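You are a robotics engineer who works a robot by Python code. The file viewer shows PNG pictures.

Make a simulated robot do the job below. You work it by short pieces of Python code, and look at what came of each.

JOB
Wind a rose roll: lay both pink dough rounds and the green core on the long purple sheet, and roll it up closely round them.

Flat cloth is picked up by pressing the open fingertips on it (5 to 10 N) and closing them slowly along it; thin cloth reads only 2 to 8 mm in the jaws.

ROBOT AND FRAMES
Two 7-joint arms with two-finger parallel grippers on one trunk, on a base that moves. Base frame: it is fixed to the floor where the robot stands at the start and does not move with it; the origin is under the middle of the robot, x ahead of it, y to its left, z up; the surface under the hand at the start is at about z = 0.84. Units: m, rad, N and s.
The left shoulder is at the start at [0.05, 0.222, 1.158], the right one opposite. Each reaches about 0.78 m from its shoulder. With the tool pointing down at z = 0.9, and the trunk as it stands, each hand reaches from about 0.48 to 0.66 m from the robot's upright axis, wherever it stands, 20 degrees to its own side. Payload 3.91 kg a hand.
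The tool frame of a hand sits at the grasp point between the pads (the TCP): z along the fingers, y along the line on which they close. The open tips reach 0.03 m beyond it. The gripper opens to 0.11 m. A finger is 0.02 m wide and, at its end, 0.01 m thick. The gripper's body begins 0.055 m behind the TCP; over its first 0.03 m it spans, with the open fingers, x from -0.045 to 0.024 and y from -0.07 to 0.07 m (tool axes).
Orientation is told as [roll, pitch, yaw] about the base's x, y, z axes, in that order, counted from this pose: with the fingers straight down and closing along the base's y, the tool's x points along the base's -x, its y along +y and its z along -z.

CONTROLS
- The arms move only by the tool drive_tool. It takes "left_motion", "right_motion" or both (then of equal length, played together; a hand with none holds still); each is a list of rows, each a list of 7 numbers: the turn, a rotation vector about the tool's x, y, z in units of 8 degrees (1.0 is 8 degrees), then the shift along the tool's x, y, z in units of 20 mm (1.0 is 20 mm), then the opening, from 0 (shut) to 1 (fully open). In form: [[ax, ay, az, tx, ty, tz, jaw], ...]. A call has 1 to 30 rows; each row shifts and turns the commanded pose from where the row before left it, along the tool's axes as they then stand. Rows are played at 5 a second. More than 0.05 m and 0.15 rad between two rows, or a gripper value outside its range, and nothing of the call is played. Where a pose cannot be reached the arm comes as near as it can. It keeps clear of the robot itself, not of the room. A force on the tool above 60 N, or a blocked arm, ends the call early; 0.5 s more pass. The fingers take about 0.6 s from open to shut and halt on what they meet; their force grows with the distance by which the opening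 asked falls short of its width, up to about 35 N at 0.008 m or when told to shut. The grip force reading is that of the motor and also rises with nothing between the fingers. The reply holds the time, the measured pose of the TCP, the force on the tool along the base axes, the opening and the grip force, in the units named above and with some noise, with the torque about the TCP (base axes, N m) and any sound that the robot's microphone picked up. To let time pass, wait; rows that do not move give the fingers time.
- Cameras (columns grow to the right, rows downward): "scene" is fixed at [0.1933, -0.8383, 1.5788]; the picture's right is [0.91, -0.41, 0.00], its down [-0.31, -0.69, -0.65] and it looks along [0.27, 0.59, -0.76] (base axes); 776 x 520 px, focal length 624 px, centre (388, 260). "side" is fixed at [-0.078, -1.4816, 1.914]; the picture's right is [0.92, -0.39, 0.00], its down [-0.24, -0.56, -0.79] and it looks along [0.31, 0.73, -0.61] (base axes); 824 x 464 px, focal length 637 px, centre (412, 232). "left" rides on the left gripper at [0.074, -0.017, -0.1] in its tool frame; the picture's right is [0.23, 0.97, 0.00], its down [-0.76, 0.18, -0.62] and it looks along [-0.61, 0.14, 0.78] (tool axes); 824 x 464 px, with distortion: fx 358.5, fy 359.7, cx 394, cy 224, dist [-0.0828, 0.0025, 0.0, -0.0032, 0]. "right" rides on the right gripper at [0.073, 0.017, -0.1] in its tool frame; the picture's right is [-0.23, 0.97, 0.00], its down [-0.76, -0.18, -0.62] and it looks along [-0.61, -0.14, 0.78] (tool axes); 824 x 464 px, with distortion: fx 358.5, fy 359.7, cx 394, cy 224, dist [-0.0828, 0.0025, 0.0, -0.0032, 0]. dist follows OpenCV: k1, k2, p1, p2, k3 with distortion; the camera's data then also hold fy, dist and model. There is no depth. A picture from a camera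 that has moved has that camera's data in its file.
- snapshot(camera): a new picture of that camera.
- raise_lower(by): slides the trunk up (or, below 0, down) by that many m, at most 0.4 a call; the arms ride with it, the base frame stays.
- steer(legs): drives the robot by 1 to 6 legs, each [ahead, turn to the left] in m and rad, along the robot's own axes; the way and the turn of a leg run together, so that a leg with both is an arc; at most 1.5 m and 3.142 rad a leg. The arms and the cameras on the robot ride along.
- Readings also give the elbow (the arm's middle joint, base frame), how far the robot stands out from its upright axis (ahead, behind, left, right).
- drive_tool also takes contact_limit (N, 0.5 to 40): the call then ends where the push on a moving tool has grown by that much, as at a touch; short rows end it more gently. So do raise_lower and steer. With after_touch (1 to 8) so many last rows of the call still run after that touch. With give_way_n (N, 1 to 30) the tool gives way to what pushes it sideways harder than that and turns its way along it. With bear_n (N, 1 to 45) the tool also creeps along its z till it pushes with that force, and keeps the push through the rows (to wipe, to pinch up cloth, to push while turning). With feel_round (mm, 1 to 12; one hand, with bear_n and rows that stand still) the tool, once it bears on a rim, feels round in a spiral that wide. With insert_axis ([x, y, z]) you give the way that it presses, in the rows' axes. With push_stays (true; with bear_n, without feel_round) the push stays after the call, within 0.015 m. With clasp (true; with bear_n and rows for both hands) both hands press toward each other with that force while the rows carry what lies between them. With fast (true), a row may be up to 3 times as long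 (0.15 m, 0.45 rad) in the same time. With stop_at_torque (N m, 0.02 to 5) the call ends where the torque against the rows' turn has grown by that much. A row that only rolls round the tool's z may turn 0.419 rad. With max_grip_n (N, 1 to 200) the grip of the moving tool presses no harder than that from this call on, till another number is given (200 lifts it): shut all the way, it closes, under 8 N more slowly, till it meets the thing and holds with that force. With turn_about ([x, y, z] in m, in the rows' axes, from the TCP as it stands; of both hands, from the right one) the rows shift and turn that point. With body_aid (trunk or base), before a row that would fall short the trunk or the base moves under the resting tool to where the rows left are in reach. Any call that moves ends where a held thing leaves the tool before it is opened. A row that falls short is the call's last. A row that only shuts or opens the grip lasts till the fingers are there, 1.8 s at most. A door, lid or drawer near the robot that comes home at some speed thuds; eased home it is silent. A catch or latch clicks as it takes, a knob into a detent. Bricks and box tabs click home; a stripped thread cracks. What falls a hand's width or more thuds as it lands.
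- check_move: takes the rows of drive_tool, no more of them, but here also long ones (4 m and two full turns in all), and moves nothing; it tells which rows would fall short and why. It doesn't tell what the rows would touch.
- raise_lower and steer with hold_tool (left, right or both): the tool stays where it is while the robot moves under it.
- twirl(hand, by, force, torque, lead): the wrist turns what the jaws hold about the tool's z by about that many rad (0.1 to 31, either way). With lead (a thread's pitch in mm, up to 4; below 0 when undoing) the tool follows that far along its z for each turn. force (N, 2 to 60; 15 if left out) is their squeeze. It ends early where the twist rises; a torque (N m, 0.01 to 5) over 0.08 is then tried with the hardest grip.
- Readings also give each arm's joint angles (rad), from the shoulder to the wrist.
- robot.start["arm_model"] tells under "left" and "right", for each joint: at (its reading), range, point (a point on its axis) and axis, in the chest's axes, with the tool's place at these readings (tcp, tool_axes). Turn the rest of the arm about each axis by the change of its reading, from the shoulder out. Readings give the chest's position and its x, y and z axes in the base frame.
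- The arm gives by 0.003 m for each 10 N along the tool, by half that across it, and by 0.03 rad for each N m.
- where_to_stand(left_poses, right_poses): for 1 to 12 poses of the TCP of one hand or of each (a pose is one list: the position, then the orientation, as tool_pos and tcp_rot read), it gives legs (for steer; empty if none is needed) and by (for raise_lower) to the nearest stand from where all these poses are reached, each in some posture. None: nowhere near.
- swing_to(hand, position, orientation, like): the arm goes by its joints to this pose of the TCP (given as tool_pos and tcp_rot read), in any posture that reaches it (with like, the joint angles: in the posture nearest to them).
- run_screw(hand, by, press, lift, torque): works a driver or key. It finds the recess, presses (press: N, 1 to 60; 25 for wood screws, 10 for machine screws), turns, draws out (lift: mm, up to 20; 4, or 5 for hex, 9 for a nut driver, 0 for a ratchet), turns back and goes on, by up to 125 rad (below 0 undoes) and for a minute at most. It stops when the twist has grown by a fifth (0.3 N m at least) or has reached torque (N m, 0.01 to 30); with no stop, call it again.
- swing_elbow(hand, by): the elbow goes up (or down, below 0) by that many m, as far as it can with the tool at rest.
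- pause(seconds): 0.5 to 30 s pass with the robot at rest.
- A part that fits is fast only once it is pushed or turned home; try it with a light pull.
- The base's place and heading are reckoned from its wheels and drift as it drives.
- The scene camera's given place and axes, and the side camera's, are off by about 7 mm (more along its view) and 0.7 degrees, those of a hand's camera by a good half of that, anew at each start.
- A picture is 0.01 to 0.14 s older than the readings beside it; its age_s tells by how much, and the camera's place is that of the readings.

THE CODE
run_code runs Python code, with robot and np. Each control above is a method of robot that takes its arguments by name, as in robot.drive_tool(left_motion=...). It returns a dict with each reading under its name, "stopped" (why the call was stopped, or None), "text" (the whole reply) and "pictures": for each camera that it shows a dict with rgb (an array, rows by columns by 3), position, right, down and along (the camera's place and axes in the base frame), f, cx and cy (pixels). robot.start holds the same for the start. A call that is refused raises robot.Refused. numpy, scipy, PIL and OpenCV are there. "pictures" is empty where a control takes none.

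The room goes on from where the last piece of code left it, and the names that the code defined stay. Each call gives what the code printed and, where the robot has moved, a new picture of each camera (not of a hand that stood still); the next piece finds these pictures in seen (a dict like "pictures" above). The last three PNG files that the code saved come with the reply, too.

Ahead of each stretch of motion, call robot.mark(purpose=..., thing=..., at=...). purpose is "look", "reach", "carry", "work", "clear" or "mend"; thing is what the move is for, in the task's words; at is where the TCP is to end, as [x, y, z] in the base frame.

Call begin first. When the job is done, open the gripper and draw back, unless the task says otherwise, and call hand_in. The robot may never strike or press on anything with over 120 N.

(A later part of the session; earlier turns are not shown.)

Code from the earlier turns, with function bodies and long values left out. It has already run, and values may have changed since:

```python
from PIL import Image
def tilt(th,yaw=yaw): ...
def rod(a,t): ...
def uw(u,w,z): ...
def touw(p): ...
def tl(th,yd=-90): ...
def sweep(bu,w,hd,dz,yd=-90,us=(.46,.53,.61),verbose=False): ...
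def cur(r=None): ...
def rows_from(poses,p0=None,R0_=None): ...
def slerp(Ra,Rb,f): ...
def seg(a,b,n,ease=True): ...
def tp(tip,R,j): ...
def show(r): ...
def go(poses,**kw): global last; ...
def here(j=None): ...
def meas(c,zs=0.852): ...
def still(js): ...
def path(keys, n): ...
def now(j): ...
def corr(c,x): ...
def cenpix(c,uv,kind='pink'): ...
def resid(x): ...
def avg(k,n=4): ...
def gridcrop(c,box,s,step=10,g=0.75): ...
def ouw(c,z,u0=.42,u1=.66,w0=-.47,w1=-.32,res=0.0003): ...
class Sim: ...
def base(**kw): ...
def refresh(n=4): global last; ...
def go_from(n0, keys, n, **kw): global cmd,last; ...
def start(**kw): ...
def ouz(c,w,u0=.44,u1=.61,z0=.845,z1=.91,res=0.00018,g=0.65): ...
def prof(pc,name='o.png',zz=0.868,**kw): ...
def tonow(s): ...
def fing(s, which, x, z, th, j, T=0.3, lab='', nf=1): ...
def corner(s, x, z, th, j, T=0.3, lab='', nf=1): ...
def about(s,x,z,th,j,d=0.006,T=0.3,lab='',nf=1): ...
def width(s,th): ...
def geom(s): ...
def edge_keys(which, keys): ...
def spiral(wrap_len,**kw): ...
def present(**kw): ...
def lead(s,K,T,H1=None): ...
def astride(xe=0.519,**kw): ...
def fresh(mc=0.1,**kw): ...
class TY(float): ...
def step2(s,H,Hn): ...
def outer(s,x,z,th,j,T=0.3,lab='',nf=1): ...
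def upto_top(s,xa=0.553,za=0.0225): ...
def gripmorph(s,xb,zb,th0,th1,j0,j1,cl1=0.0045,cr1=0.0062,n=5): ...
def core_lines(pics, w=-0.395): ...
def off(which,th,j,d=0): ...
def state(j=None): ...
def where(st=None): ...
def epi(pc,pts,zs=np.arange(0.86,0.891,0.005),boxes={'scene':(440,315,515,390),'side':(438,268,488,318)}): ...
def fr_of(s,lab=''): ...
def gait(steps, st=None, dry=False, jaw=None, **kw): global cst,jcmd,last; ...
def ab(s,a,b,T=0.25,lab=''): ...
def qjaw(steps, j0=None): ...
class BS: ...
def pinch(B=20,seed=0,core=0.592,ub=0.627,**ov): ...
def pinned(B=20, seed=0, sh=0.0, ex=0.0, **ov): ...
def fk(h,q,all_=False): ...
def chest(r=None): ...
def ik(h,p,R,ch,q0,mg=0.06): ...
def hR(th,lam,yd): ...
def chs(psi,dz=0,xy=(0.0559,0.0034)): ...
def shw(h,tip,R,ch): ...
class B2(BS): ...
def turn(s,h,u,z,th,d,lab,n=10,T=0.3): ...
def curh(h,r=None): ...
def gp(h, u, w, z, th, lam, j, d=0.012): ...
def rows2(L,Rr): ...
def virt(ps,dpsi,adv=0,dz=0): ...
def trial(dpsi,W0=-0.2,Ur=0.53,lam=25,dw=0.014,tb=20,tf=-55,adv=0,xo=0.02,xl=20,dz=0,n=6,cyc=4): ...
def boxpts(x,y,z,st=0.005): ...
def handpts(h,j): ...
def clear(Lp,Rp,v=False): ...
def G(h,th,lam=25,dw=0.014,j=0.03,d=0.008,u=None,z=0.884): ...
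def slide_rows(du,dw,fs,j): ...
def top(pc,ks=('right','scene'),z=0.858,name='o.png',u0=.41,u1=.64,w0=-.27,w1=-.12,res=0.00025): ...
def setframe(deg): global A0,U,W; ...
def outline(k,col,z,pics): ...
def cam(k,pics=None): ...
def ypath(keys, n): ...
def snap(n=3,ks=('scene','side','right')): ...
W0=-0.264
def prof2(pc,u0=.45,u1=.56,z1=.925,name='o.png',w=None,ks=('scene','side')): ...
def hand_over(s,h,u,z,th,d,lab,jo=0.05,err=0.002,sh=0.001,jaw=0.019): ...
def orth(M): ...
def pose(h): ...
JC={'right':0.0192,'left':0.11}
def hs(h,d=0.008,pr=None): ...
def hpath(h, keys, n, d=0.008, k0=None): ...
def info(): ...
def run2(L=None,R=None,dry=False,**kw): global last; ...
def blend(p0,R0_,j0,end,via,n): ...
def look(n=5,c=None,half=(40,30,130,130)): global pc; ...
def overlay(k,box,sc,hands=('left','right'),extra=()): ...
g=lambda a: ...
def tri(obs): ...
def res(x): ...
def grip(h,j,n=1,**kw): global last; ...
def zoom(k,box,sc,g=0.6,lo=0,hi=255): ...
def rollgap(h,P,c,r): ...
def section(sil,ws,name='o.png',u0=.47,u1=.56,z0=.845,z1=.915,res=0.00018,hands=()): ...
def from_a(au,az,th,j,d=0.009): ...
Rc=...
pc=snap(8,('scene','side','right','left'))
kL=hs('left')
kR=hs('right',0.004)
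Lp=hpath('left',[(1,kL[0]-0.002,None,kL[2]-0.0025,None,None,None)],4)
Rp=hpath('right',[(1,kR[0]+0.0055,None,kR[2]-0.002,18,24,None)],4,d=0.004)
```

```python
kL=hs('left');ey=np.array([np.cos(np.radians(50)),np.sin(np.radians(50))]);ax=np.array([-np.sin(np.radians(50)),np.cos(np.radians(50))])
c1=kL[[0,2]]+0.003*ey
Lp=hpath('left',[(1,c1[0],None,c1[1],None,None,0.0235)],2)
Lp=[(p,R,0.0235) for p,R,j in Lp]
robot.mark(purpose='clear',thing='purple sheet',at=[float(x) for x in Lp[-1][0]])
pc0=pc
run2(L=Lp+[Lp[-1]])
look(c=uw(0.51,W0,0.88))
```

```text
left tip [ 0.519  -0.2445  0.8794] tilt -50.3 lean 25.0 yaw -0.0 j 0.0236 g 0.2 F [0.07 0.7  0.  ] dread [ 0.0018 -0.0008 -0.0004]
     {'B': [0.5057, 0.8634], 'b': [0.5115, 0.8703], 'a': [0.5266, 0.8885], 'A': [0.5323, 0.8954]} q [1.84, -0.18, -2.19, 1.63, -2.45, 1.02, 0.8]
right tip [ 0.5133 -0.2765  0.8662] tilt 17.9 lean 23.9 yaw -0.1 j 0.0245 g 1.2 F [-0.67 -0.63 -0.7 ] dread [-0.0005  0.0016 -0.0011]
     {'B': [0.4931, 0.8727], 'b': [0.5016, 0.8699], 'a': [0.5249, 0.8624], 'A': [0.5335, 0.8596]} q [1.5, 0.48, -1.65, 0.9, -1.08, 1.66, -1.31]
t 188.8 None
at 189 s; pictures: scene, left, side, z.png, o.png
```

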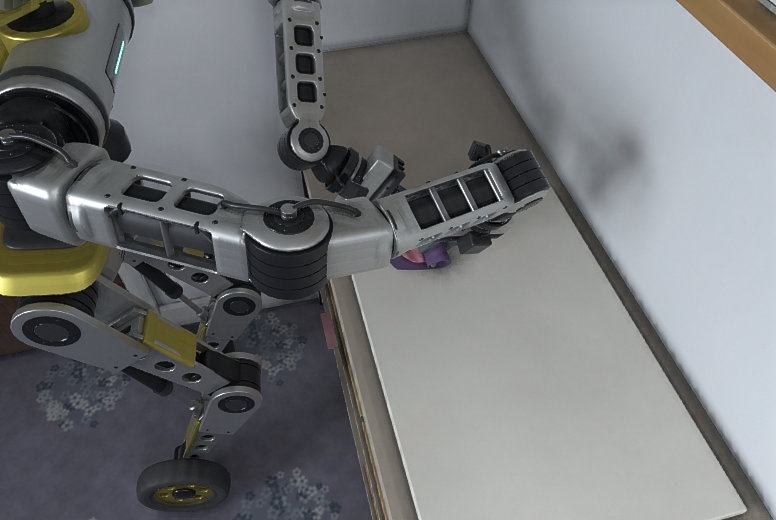

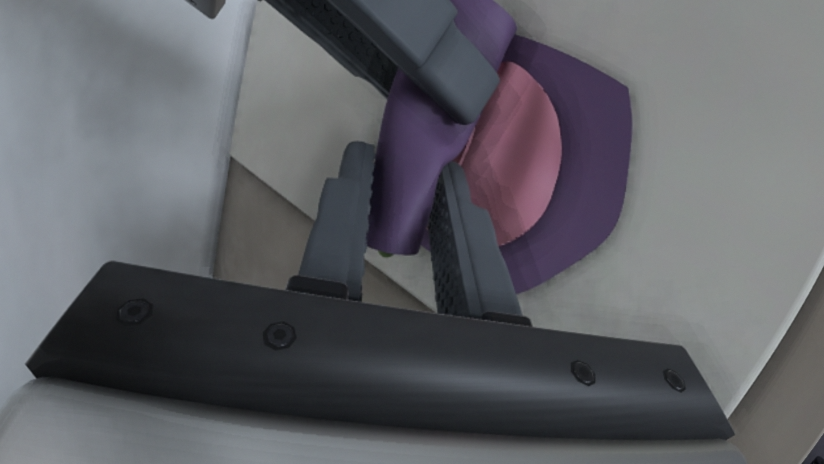

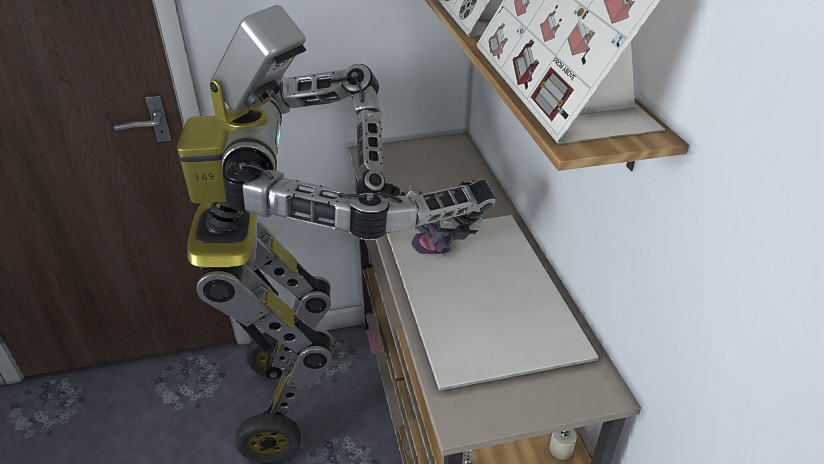

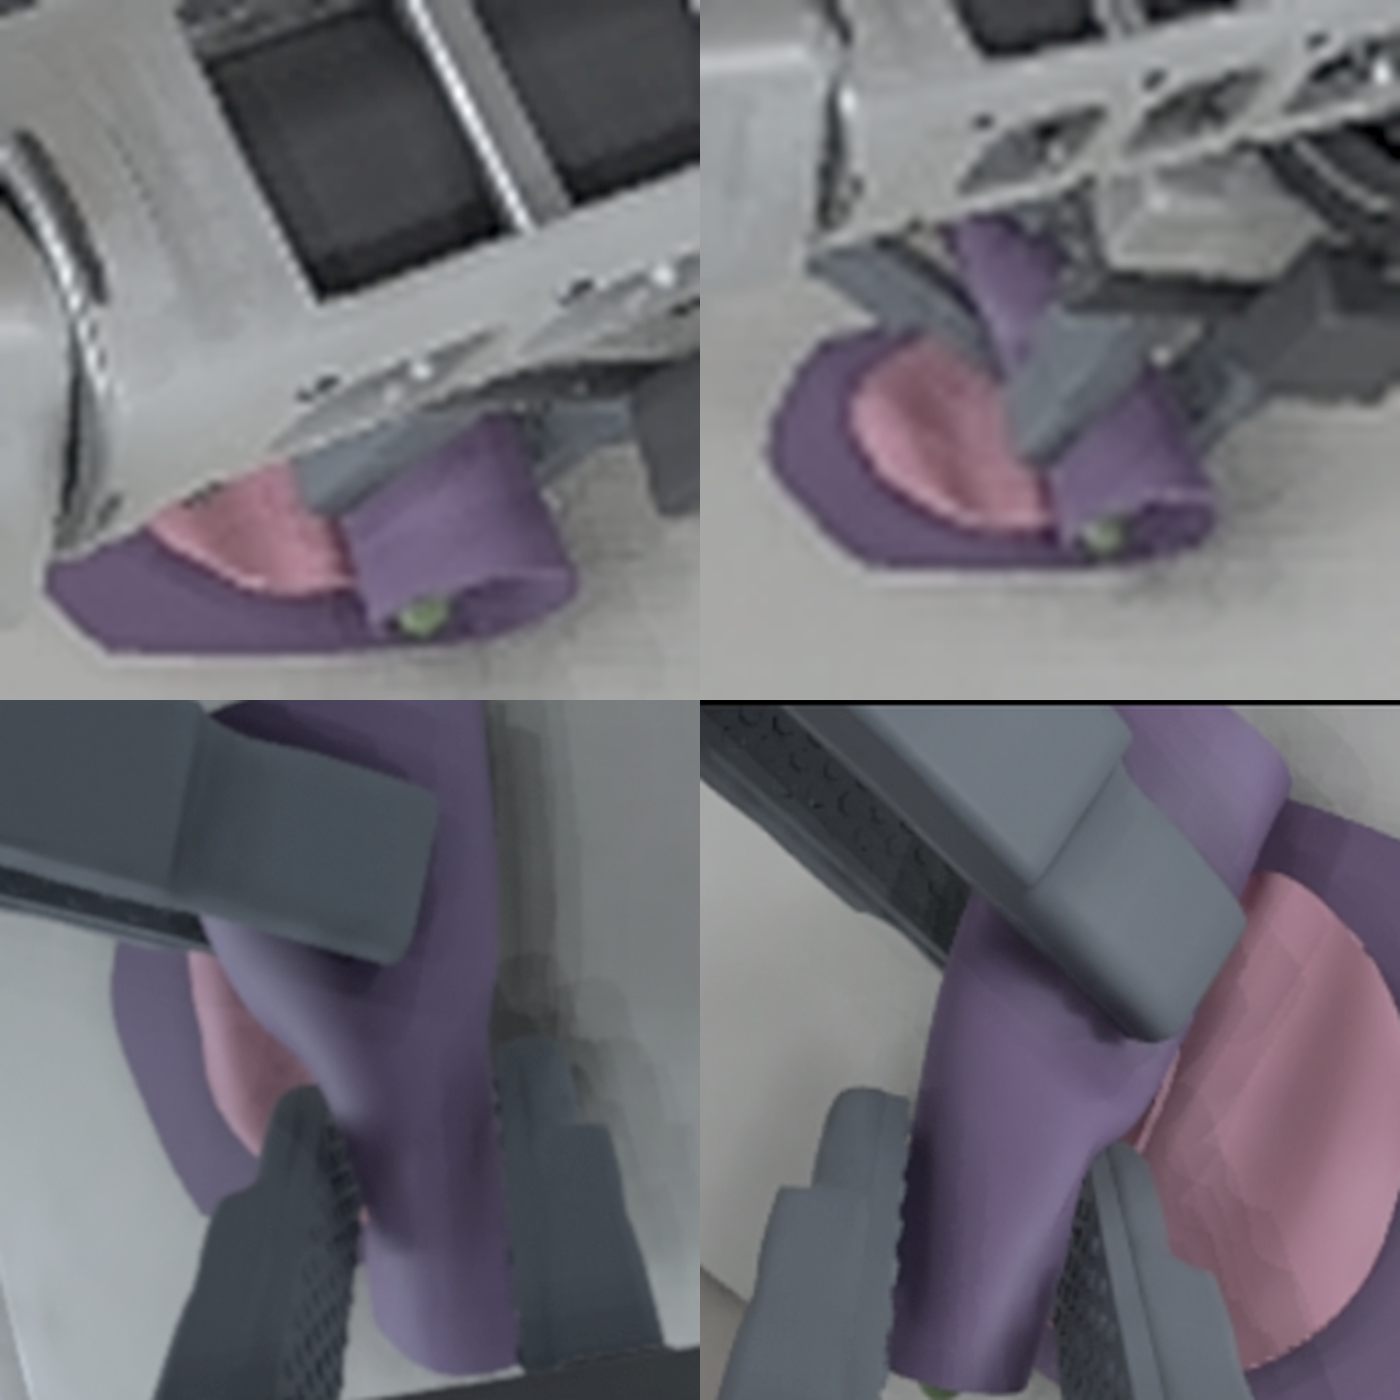

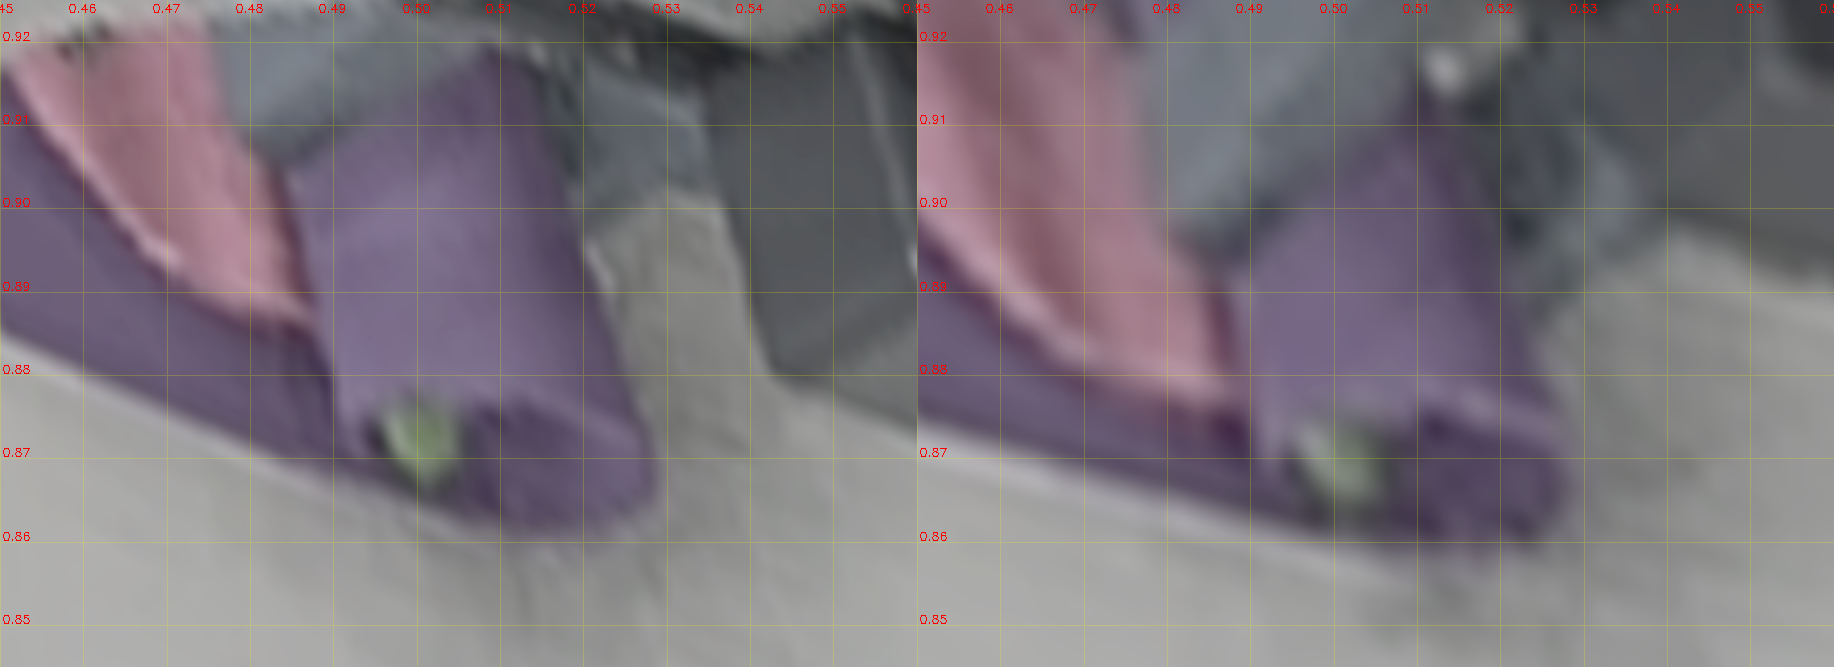

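```python
robot.mark(purpose='reach',thing='purple sheet',at=[float(x) for x in pose('right')[0]])
grip('right',0.0213,2,max_grip_n=2.5)
kL=hs('left');c2=kL[[0,2]]+0.012*ax+0.003*ey;c3=kL[[0,2]]+0.028*ax+0.008*ey
Lp=hpath('left',[(3,c2[0],kL[1]+0.007,c2[1],-49,26,0.030),(7,c3[0],kL[1]+0.020,c3[1],-44,28,0.036)],7)
run2(L=Lp,dry=True)
look(c=uw(0.51,W0,0.88))
```

```text
left tip [ 0.519  -0.2445  0.8794] tilt -50.3 lean 24.9 yaw -0.0 j 0.0236 g 0.7 F [ 0.34 -0.09  0.16] dread [ 0.0018 -0.0007 -0.0004]
     {'B': [0.5057, 0.8634], 'b': [0.5115, 0.8703], 'a': [0.5266, 0.8885], 'A': [0.5323, 0.8954]} q [1.84, -0.18, -2.19, 1.63, -2.45, 1.02, 0.8]
right tip [ 0.5133 -0.2766  0.8665] tilt 17.9 lean 23.9 yaw -0.1 j 0.0214 g 3.0 F [-0.01 -0.07  0.54] dread [-0.0005  0.0016 -0.0012]
     {'B': [0.4946, 0.8725], 'b': [0.5031, 0.8698], 'a': [0.5235, 0.8632], 'A': [0.532, 0.8604]} q [1.5, 0.48, -1.65, 0.9, -1.08, 1.66, -1.31]
t 189.6 None
closest 0 [(0.0161, 'L fingers', 'R fingers'), (0.05, 'L camera', 'R body')] end [(0.0388, 'L fingers', 'R fingers'), (0.0606, 'L fingers', 'R body')] lowest body/finger L [0.8695 0.8632] R [0.9064 0.8562]
largest step [np.float64(1.7)] [np.float64(0.0058)]
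every row is in reach
at 190 s; pictures: scene, right, side, z.png, o.png
```

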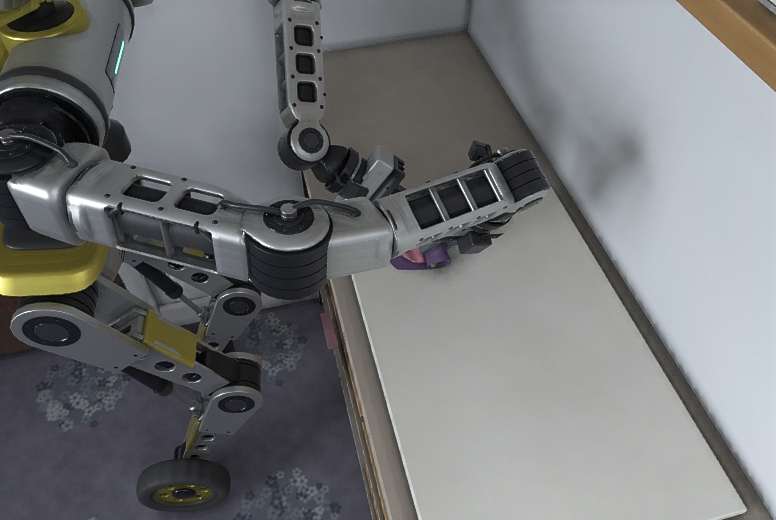

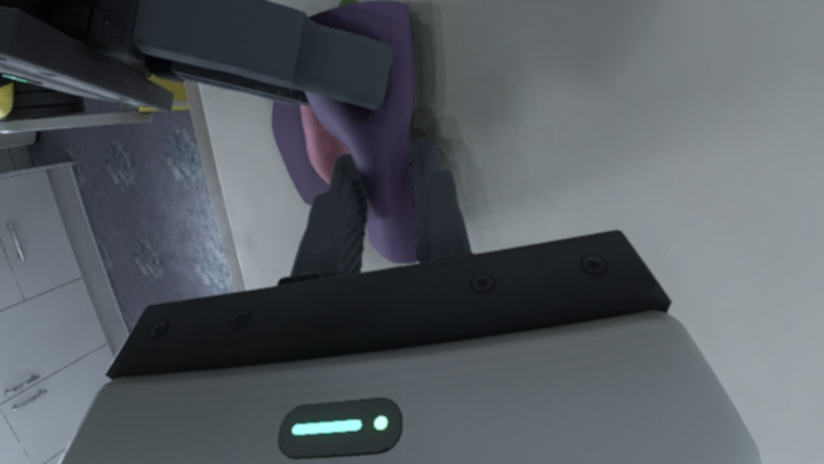

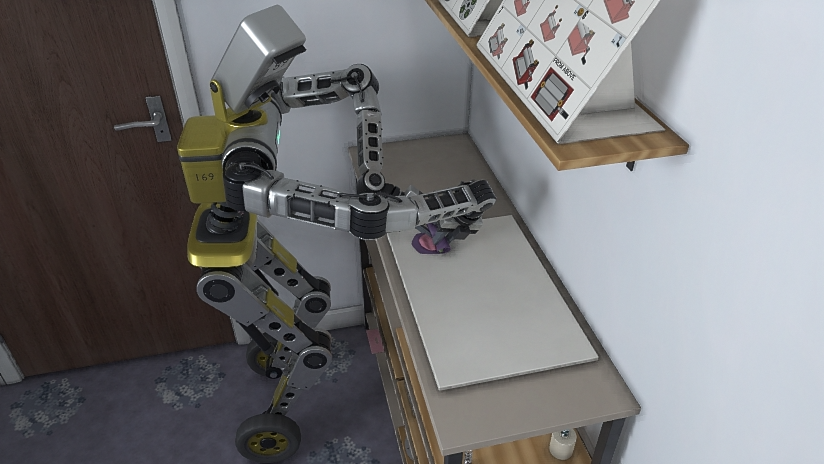

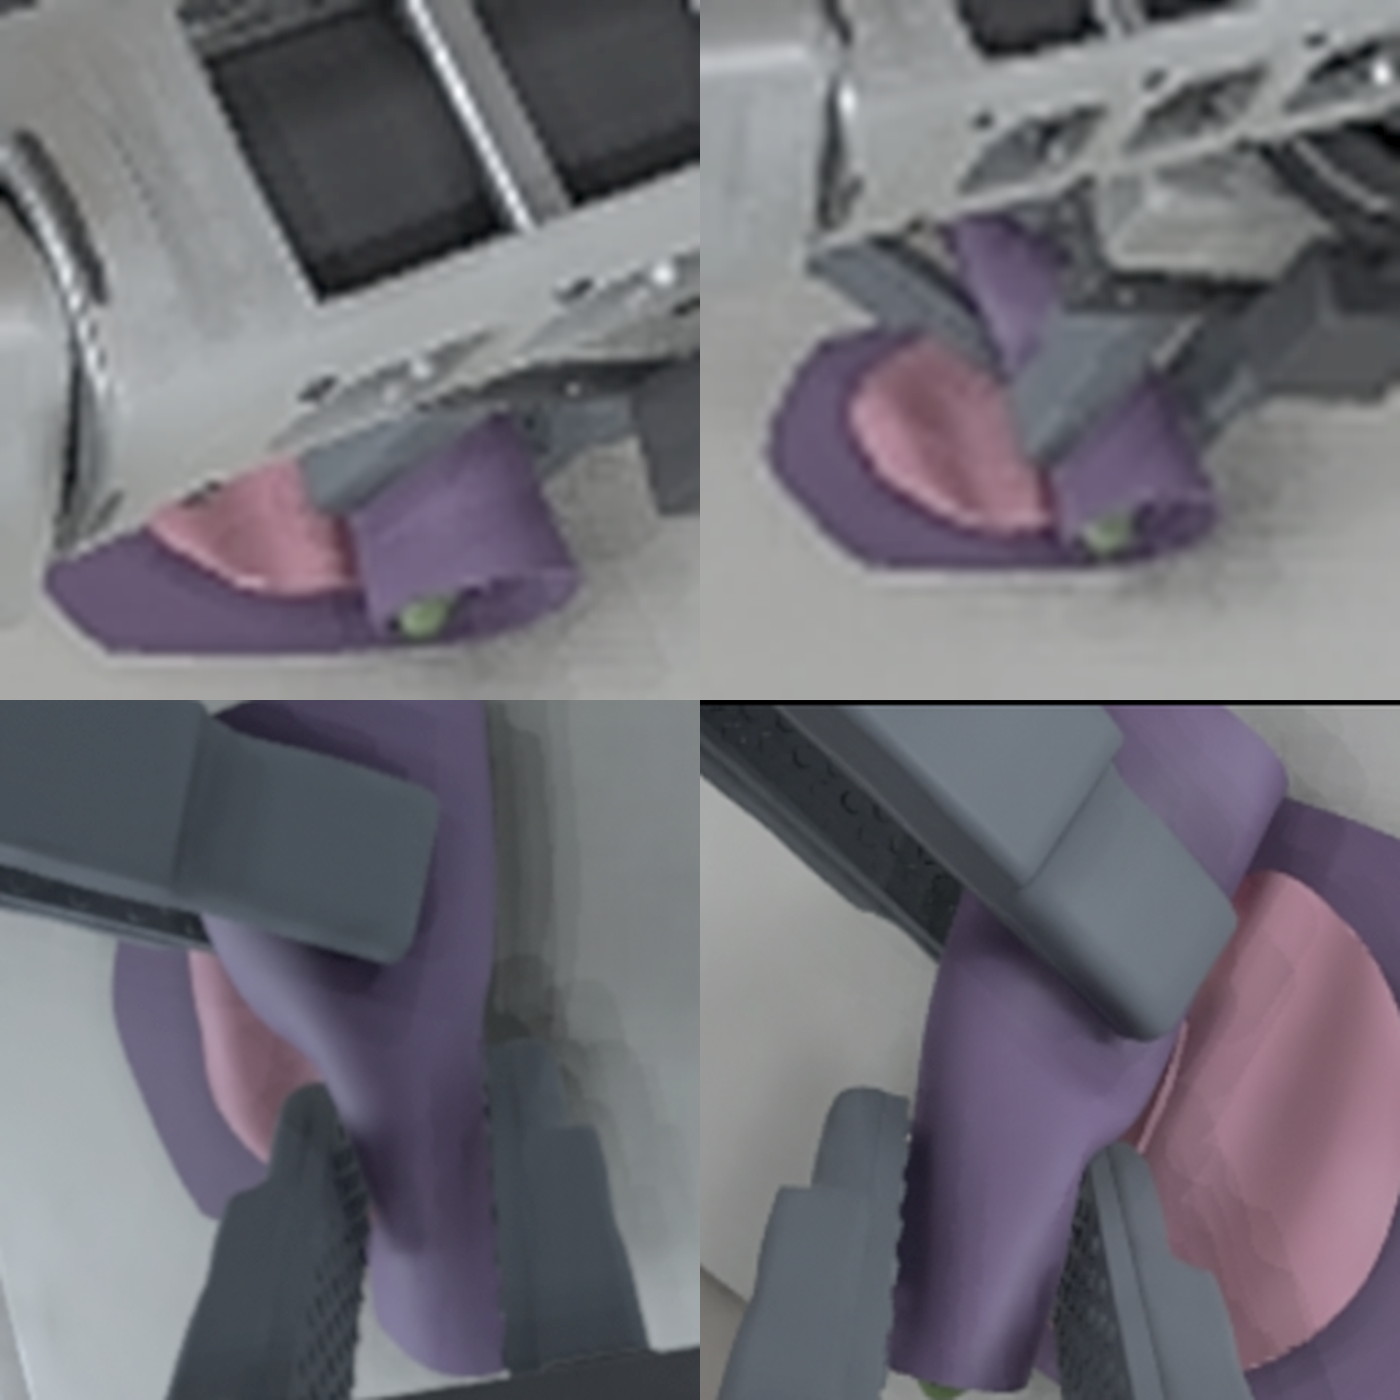

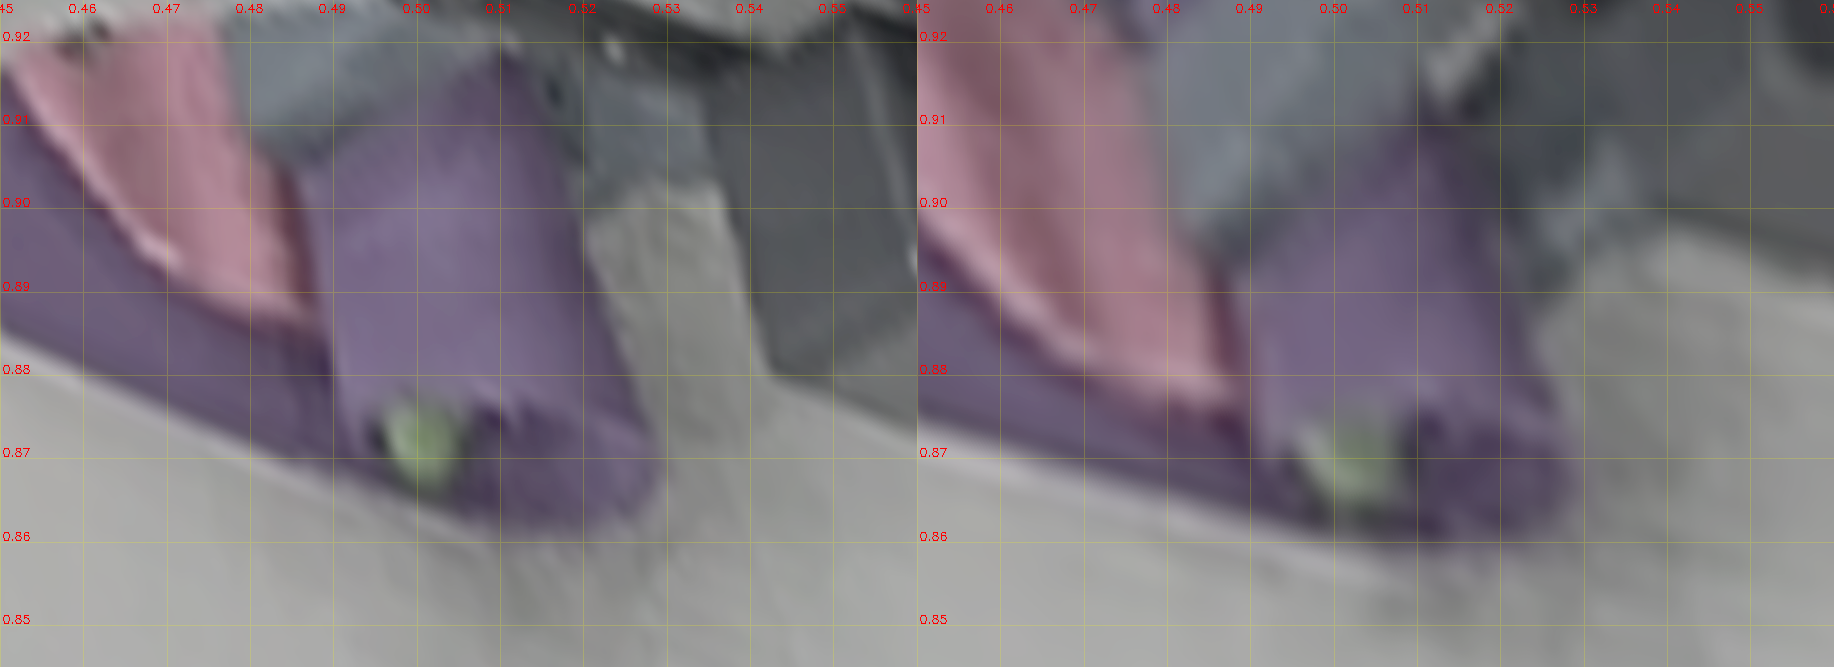

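```python
robot.mark(purpose='clear',thing='purple sheet',at=[float(x) for x in Lp[-1][0]])
run2(L=Lp)
look(c=uw(0.51,W0,0.88))
Image.fromarray(np.hstack([zoom('left',(340,0,620,240),4,0.8,15,160)[:960],zoom('right',(270,0,470,240),4,0.8,15,140)])).save('a.png')
```

```text
left tip [ 0.5091 -0.2327  0.892 ] tilt -47.6 lean 25.9 yaw -0.1 j 0.0356 g 0.1 F [-1.48 -0.47  1.2 ] dread [ 0.0021 -0.0016 -0.0001]
     {'B': [0.491, 0.8723], 'b': [0.4971, 0.8789], 'a': [0.5211, 0.9052], 'A': [0.5271, 0.9118]} q [1.88, -0.13, -2.15, 1.71, -2.42, 1.01, 0.8]
right tip [ 0.5133 -0.2765  0.8663] tilt 18.0 lean 23.9 yaw -0.1 j 0.0215 g 2.4 F [0.07 0.7  1.7 ] dread [-0.0003  0.0016 -0.0011]
     {'B': [0.4945, 0.8724], 'b': [0.503, 0.8696], 'a': [0.5235, 0.863], 'A': [0.5321, 0.8602]} q [1.5, 0.48, -1.65, 0.9, -1.08, 1.66, -1.31]
t 191.1 stopped in row 6 (right hand): the held thing left the tool; the commanded pose is now the measured one
at 191 s; pictures: scene, left, side, z.png, o.png, a.png
```

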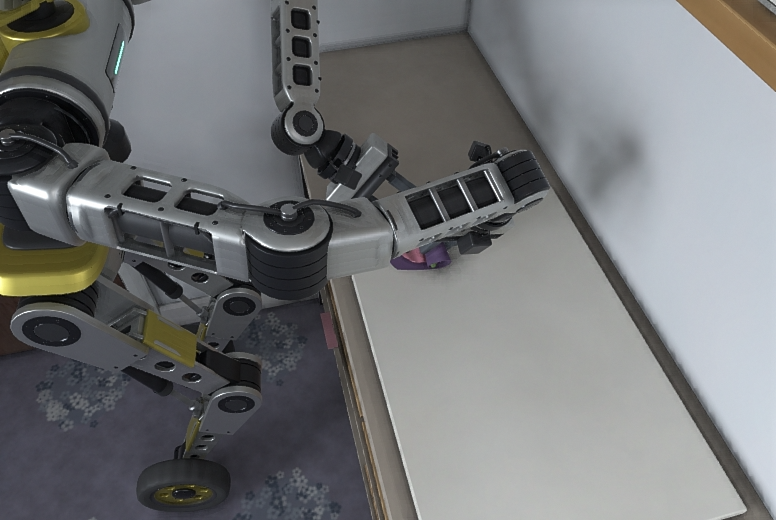

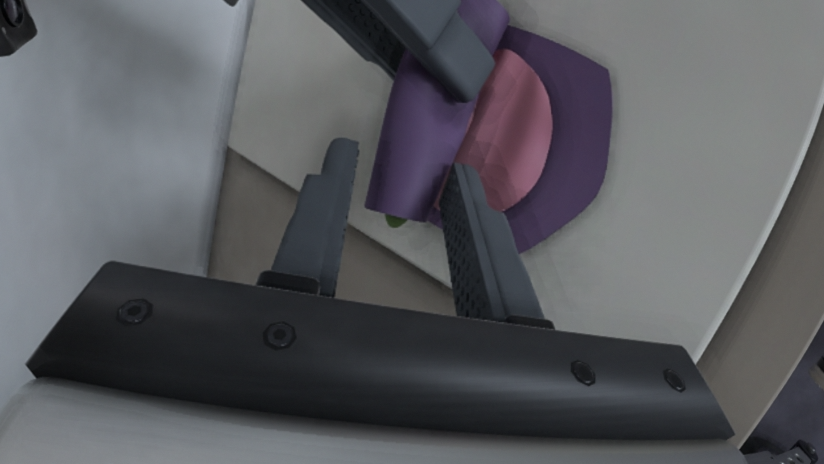

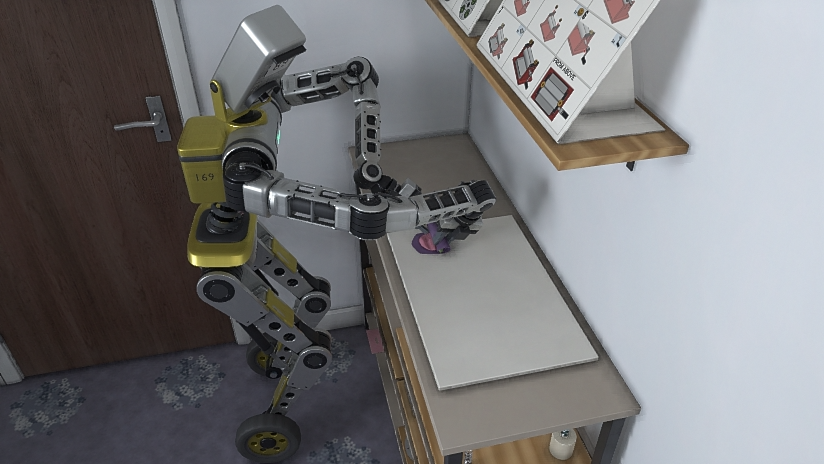

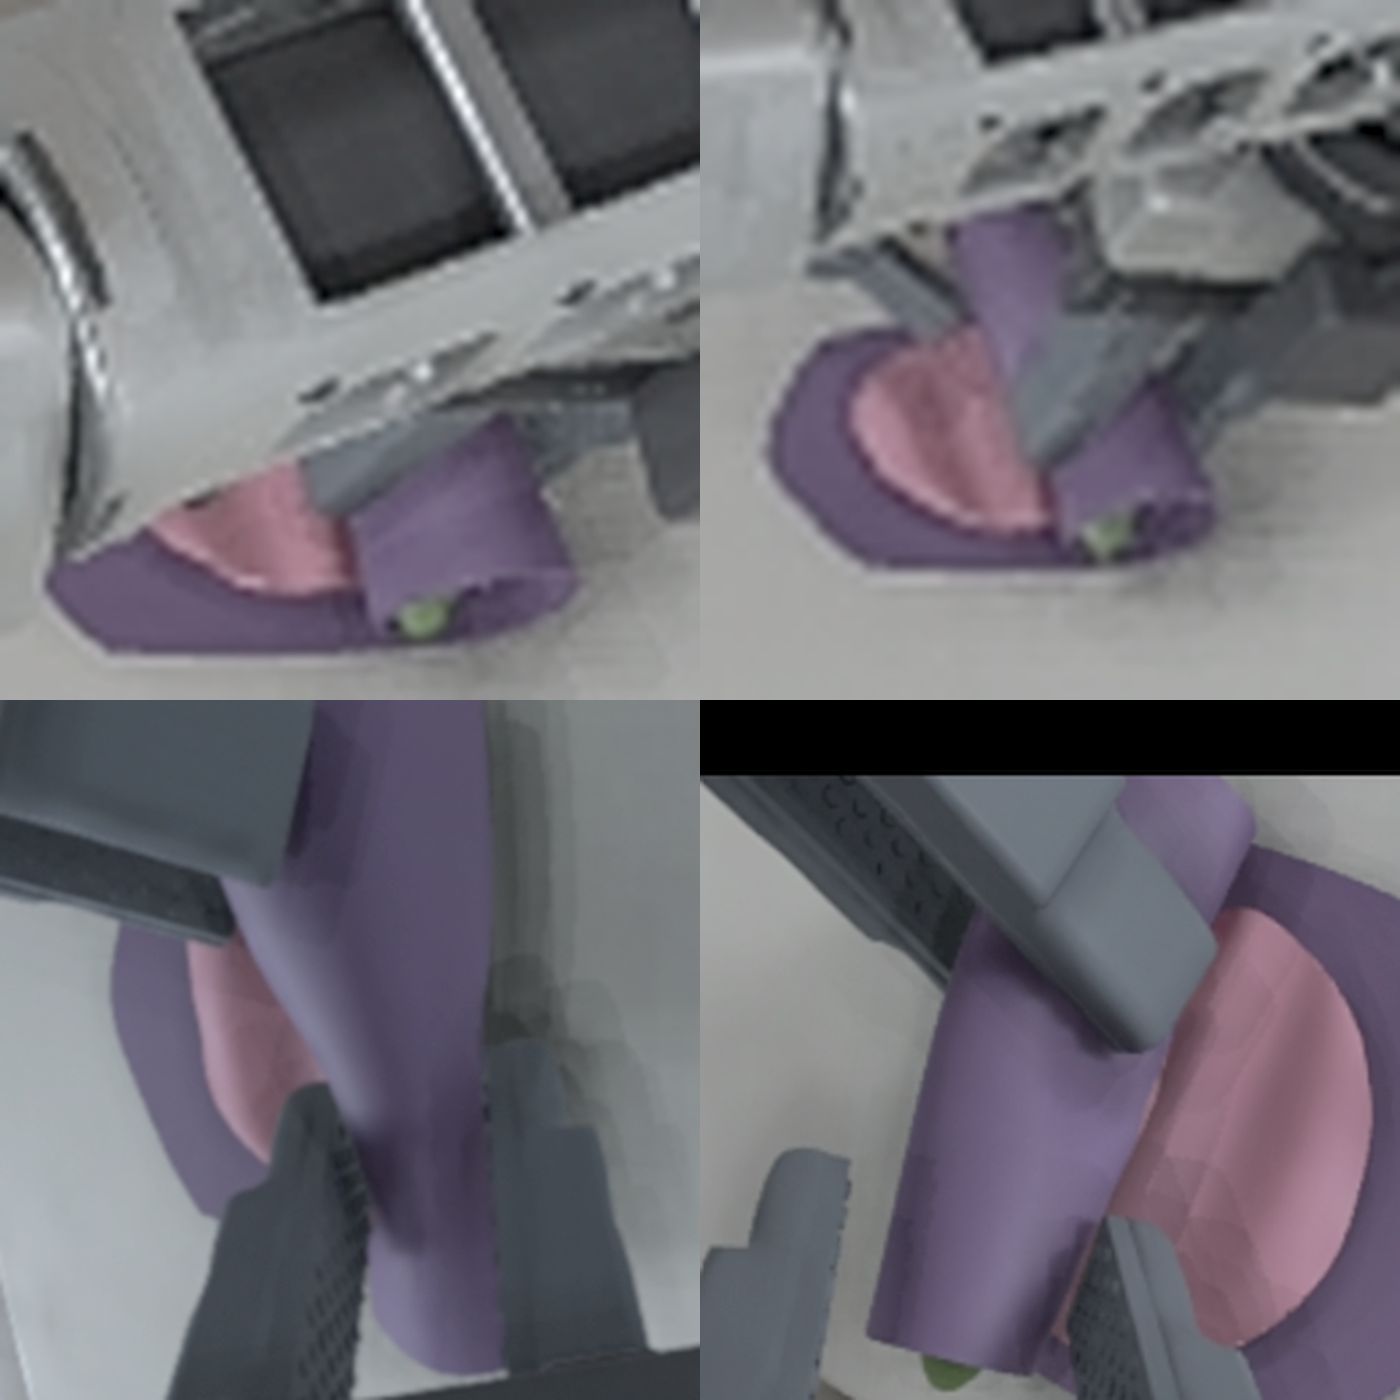

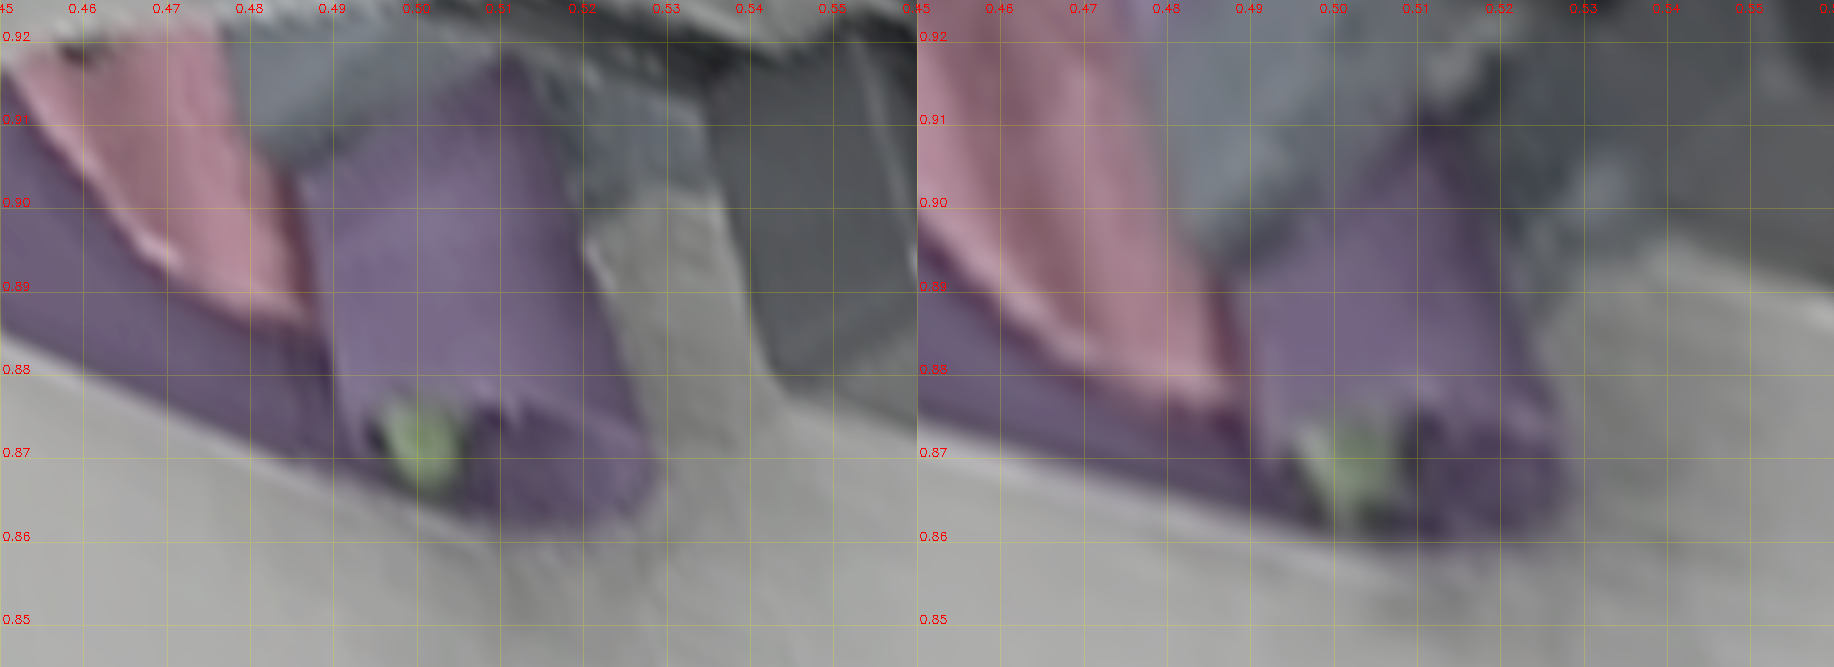

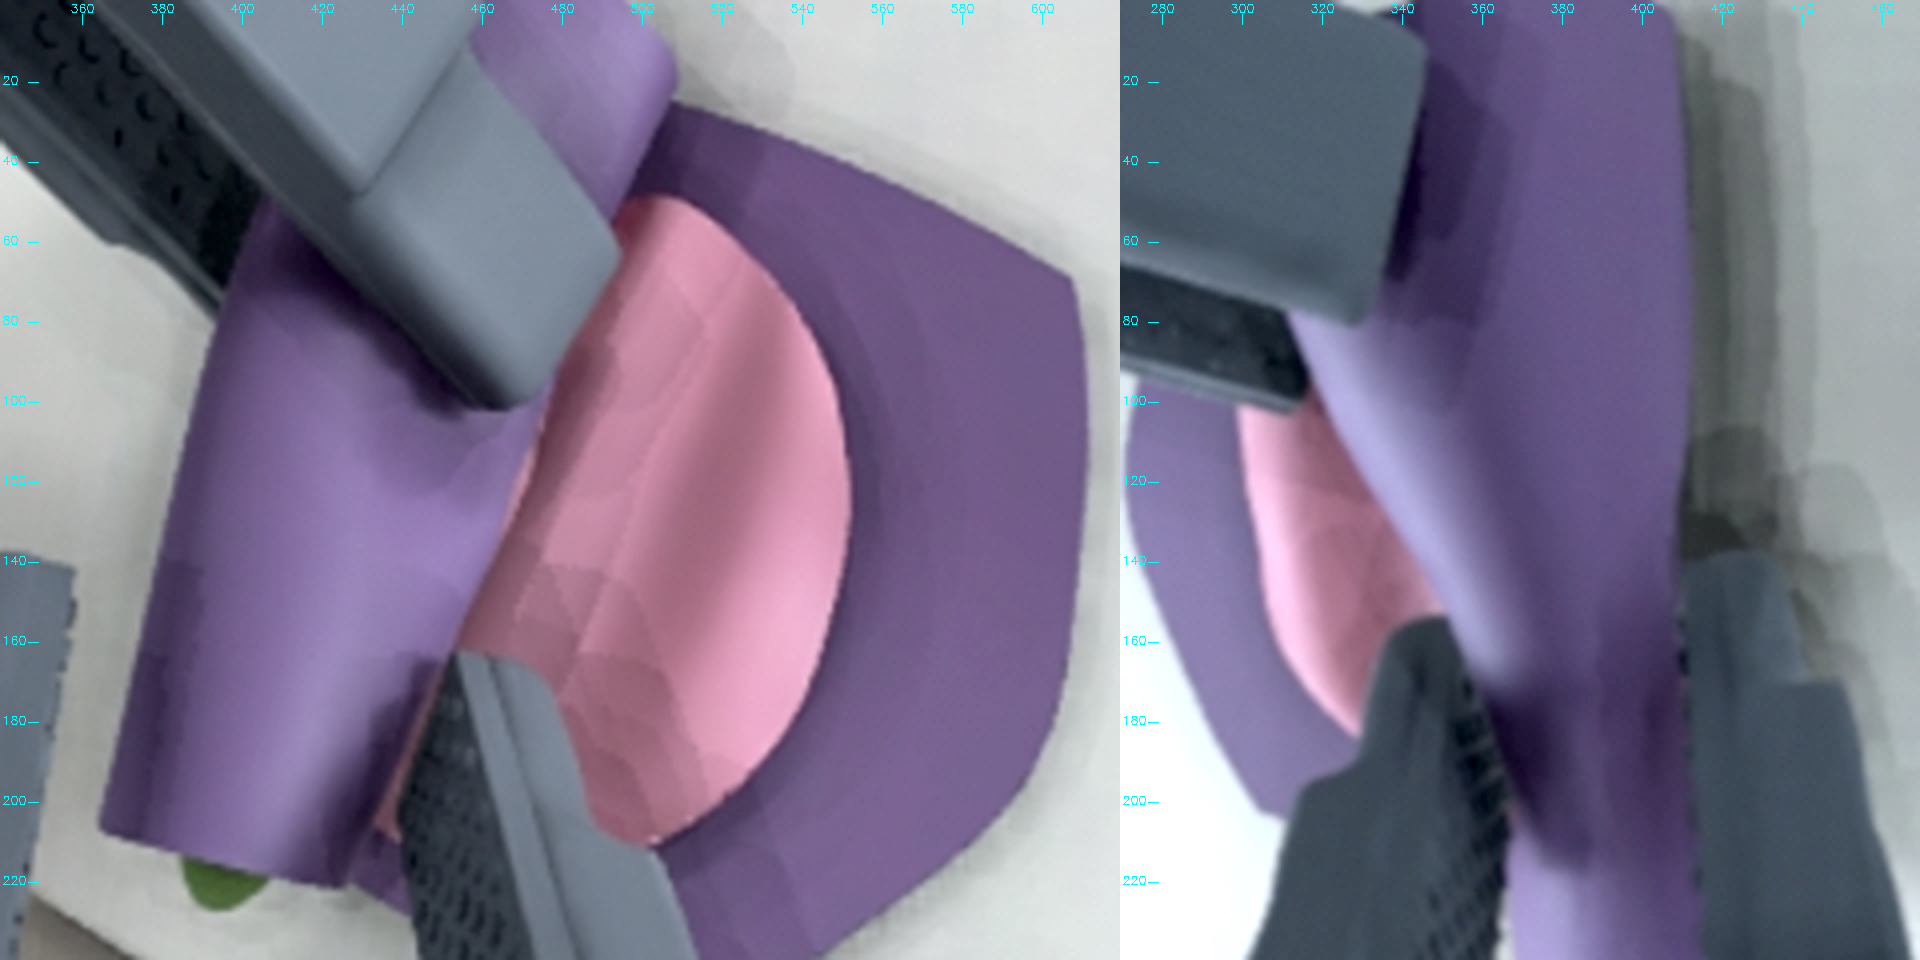

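```python
JC['left']=0.036
kL=hs('left');kR=hs('right',0.005);print(kL.round(4),kR.round(4))
n=20
Rp=hpath('right',[(0.3,kR[0]-0.001,kR[1],kR[2]+0.003,2,16,None),(0.65,kR[0]-0.001,kR[1],0.8805,-25,13,None),(1,kR[0]-0.001,kR[1],0.886,-52,12,None)],n,d=0.005)
Lp=hpath('left',[(0.25,0.492,-0.200,0.922,-38,36,0.04),(0.6,0.505,-0.190,0.930,-10,42,0.052),(1,0.518,-0.208,0.915,18,28,0.054)],n)
print([round(rollgap('left',l,hs('right',0.005,r[:2])[[0,2]]+[0.001,0.005],0.023),4) for l,r in zip(Lp,Rp)])
print([clear(l,r)[0][0][0] for l,r in zip(Lp,Rp)])
run2(Lp,Rp,dry=True)
```

```text
[  0.5032  -0.2327   0.8974 -47.5873  25.8925   0.036 ] [ 0.5148 -0.2765  0.871  17.9534 23.9299  0.0213]
[-0.0029, 0.0045, 0.0122, 0.0185, 0.023, 0.0255, 0.0279, 0.0295, 0.0313, 0.0321, 0.0331, 0.0318, 0.03, 0.0275, 0.0244, 0.0208, 0.0167, 0.0125, 0.0085, 0.0052]
[0.0365, 0.0468, 0.055, 0.0542, 0.0469, 0.0406, 0.0396, 0.0435, 0.043, 0.0412, 0.0421, 0.0417, 0.0396, 0.0427, 0.0379, 0.0369, 0.0362, 0.0358, 0.0381, 0.0447]
closest 17 [(0.0358, 'L body', 'R camera'), (0.047, 'L fingers', 'R camera')] end [(0.0447, 'L body', 'R camera'), (0.0516, 'L fingers', 'R fingers')] lowest body/finger L [0.8888 0.8748] R [0.8749 0.8573]
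largest step [np.float64(4.6), np.float64(4.1)] [np.float64(0.0119), np.float64(0.0018)]
every row is in reach
at 191 s; pictures: scene, side
```

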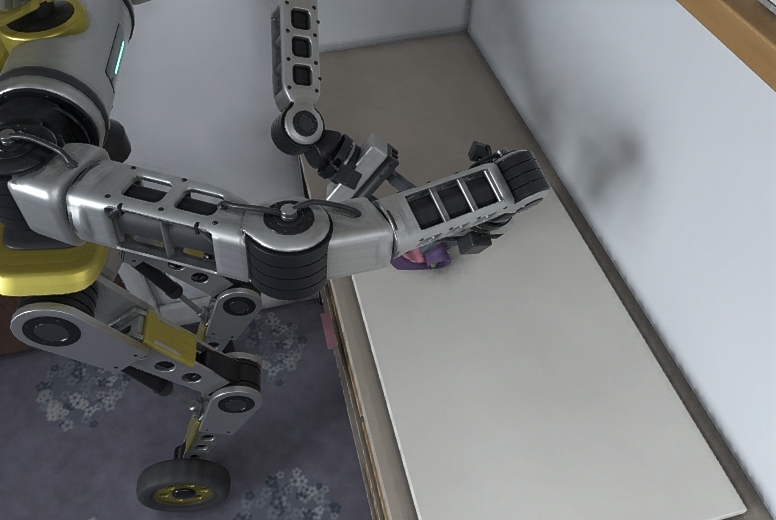

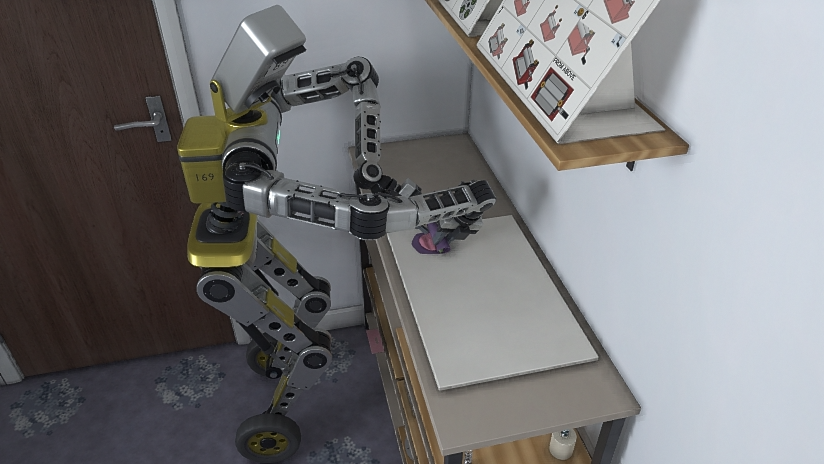

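```python
Rp=[(*pose('right'),0.0213)]*3+hpath('right',[(0.3,kR[0]-0.001,kR[1],kR[2]+0.003,2,16,None),(0.65,kR[0]-0.001,kR[1],0.8805,-25,13,None),(1,kR[0]-0.001,kR[1],0.886,-52,12,None)],17,d=0.005)
print(min(clear(l,r)[0][0][0] for l,r in zip(Lp,Rp)))
robot.mark(purpose='work',thing='purple sheet',at=[float(x) for x in Rp[-1][0]])
run2(Lp[:11],Rp[:11],contact_limit=7)
look(c=uw(0.51,W0,0.88))
```

```text
0.0348
left tip [ 0.5062 -0.1912  0.9227] tilt -14.0 lean 42.3 yaw 0.3 j 0.0517 g 0.0 F [ 0.7  -0.07 -0.2 ] dread [-0.0009 -0.0008 -0.0007]
     {'B': [0.4724, 0.9143], 'b': [0.4811, 0.9165], 'a': [0.5313, 0.929], 'A': [0.54, 0.9311]} q [2.05, 0.22, -2.26, 1.76, -1.64, 0.24, 0.26]
right tip [ 0.5155 -0.276   0.8736] tilt -10.8 lean 14.4 yaw 0.2 j 0.0213 g 1.7 F [-0.02  0.5  -0.1 ] dread [-0.0012  0.0012 -0.0002]
     {'B': [0.4962, 0.8699], 'b': [0.505, 0.8716], 'a': [0.5259, 0.8756], 'A': [0.5348, 0.8773]} q [1.57, 0.8, -1.67, 1.6, -1.45, 1.18, -1.06]
t 194.7 None
at 195 s; pictures: scene, right, left, side, z.png, o.png
```

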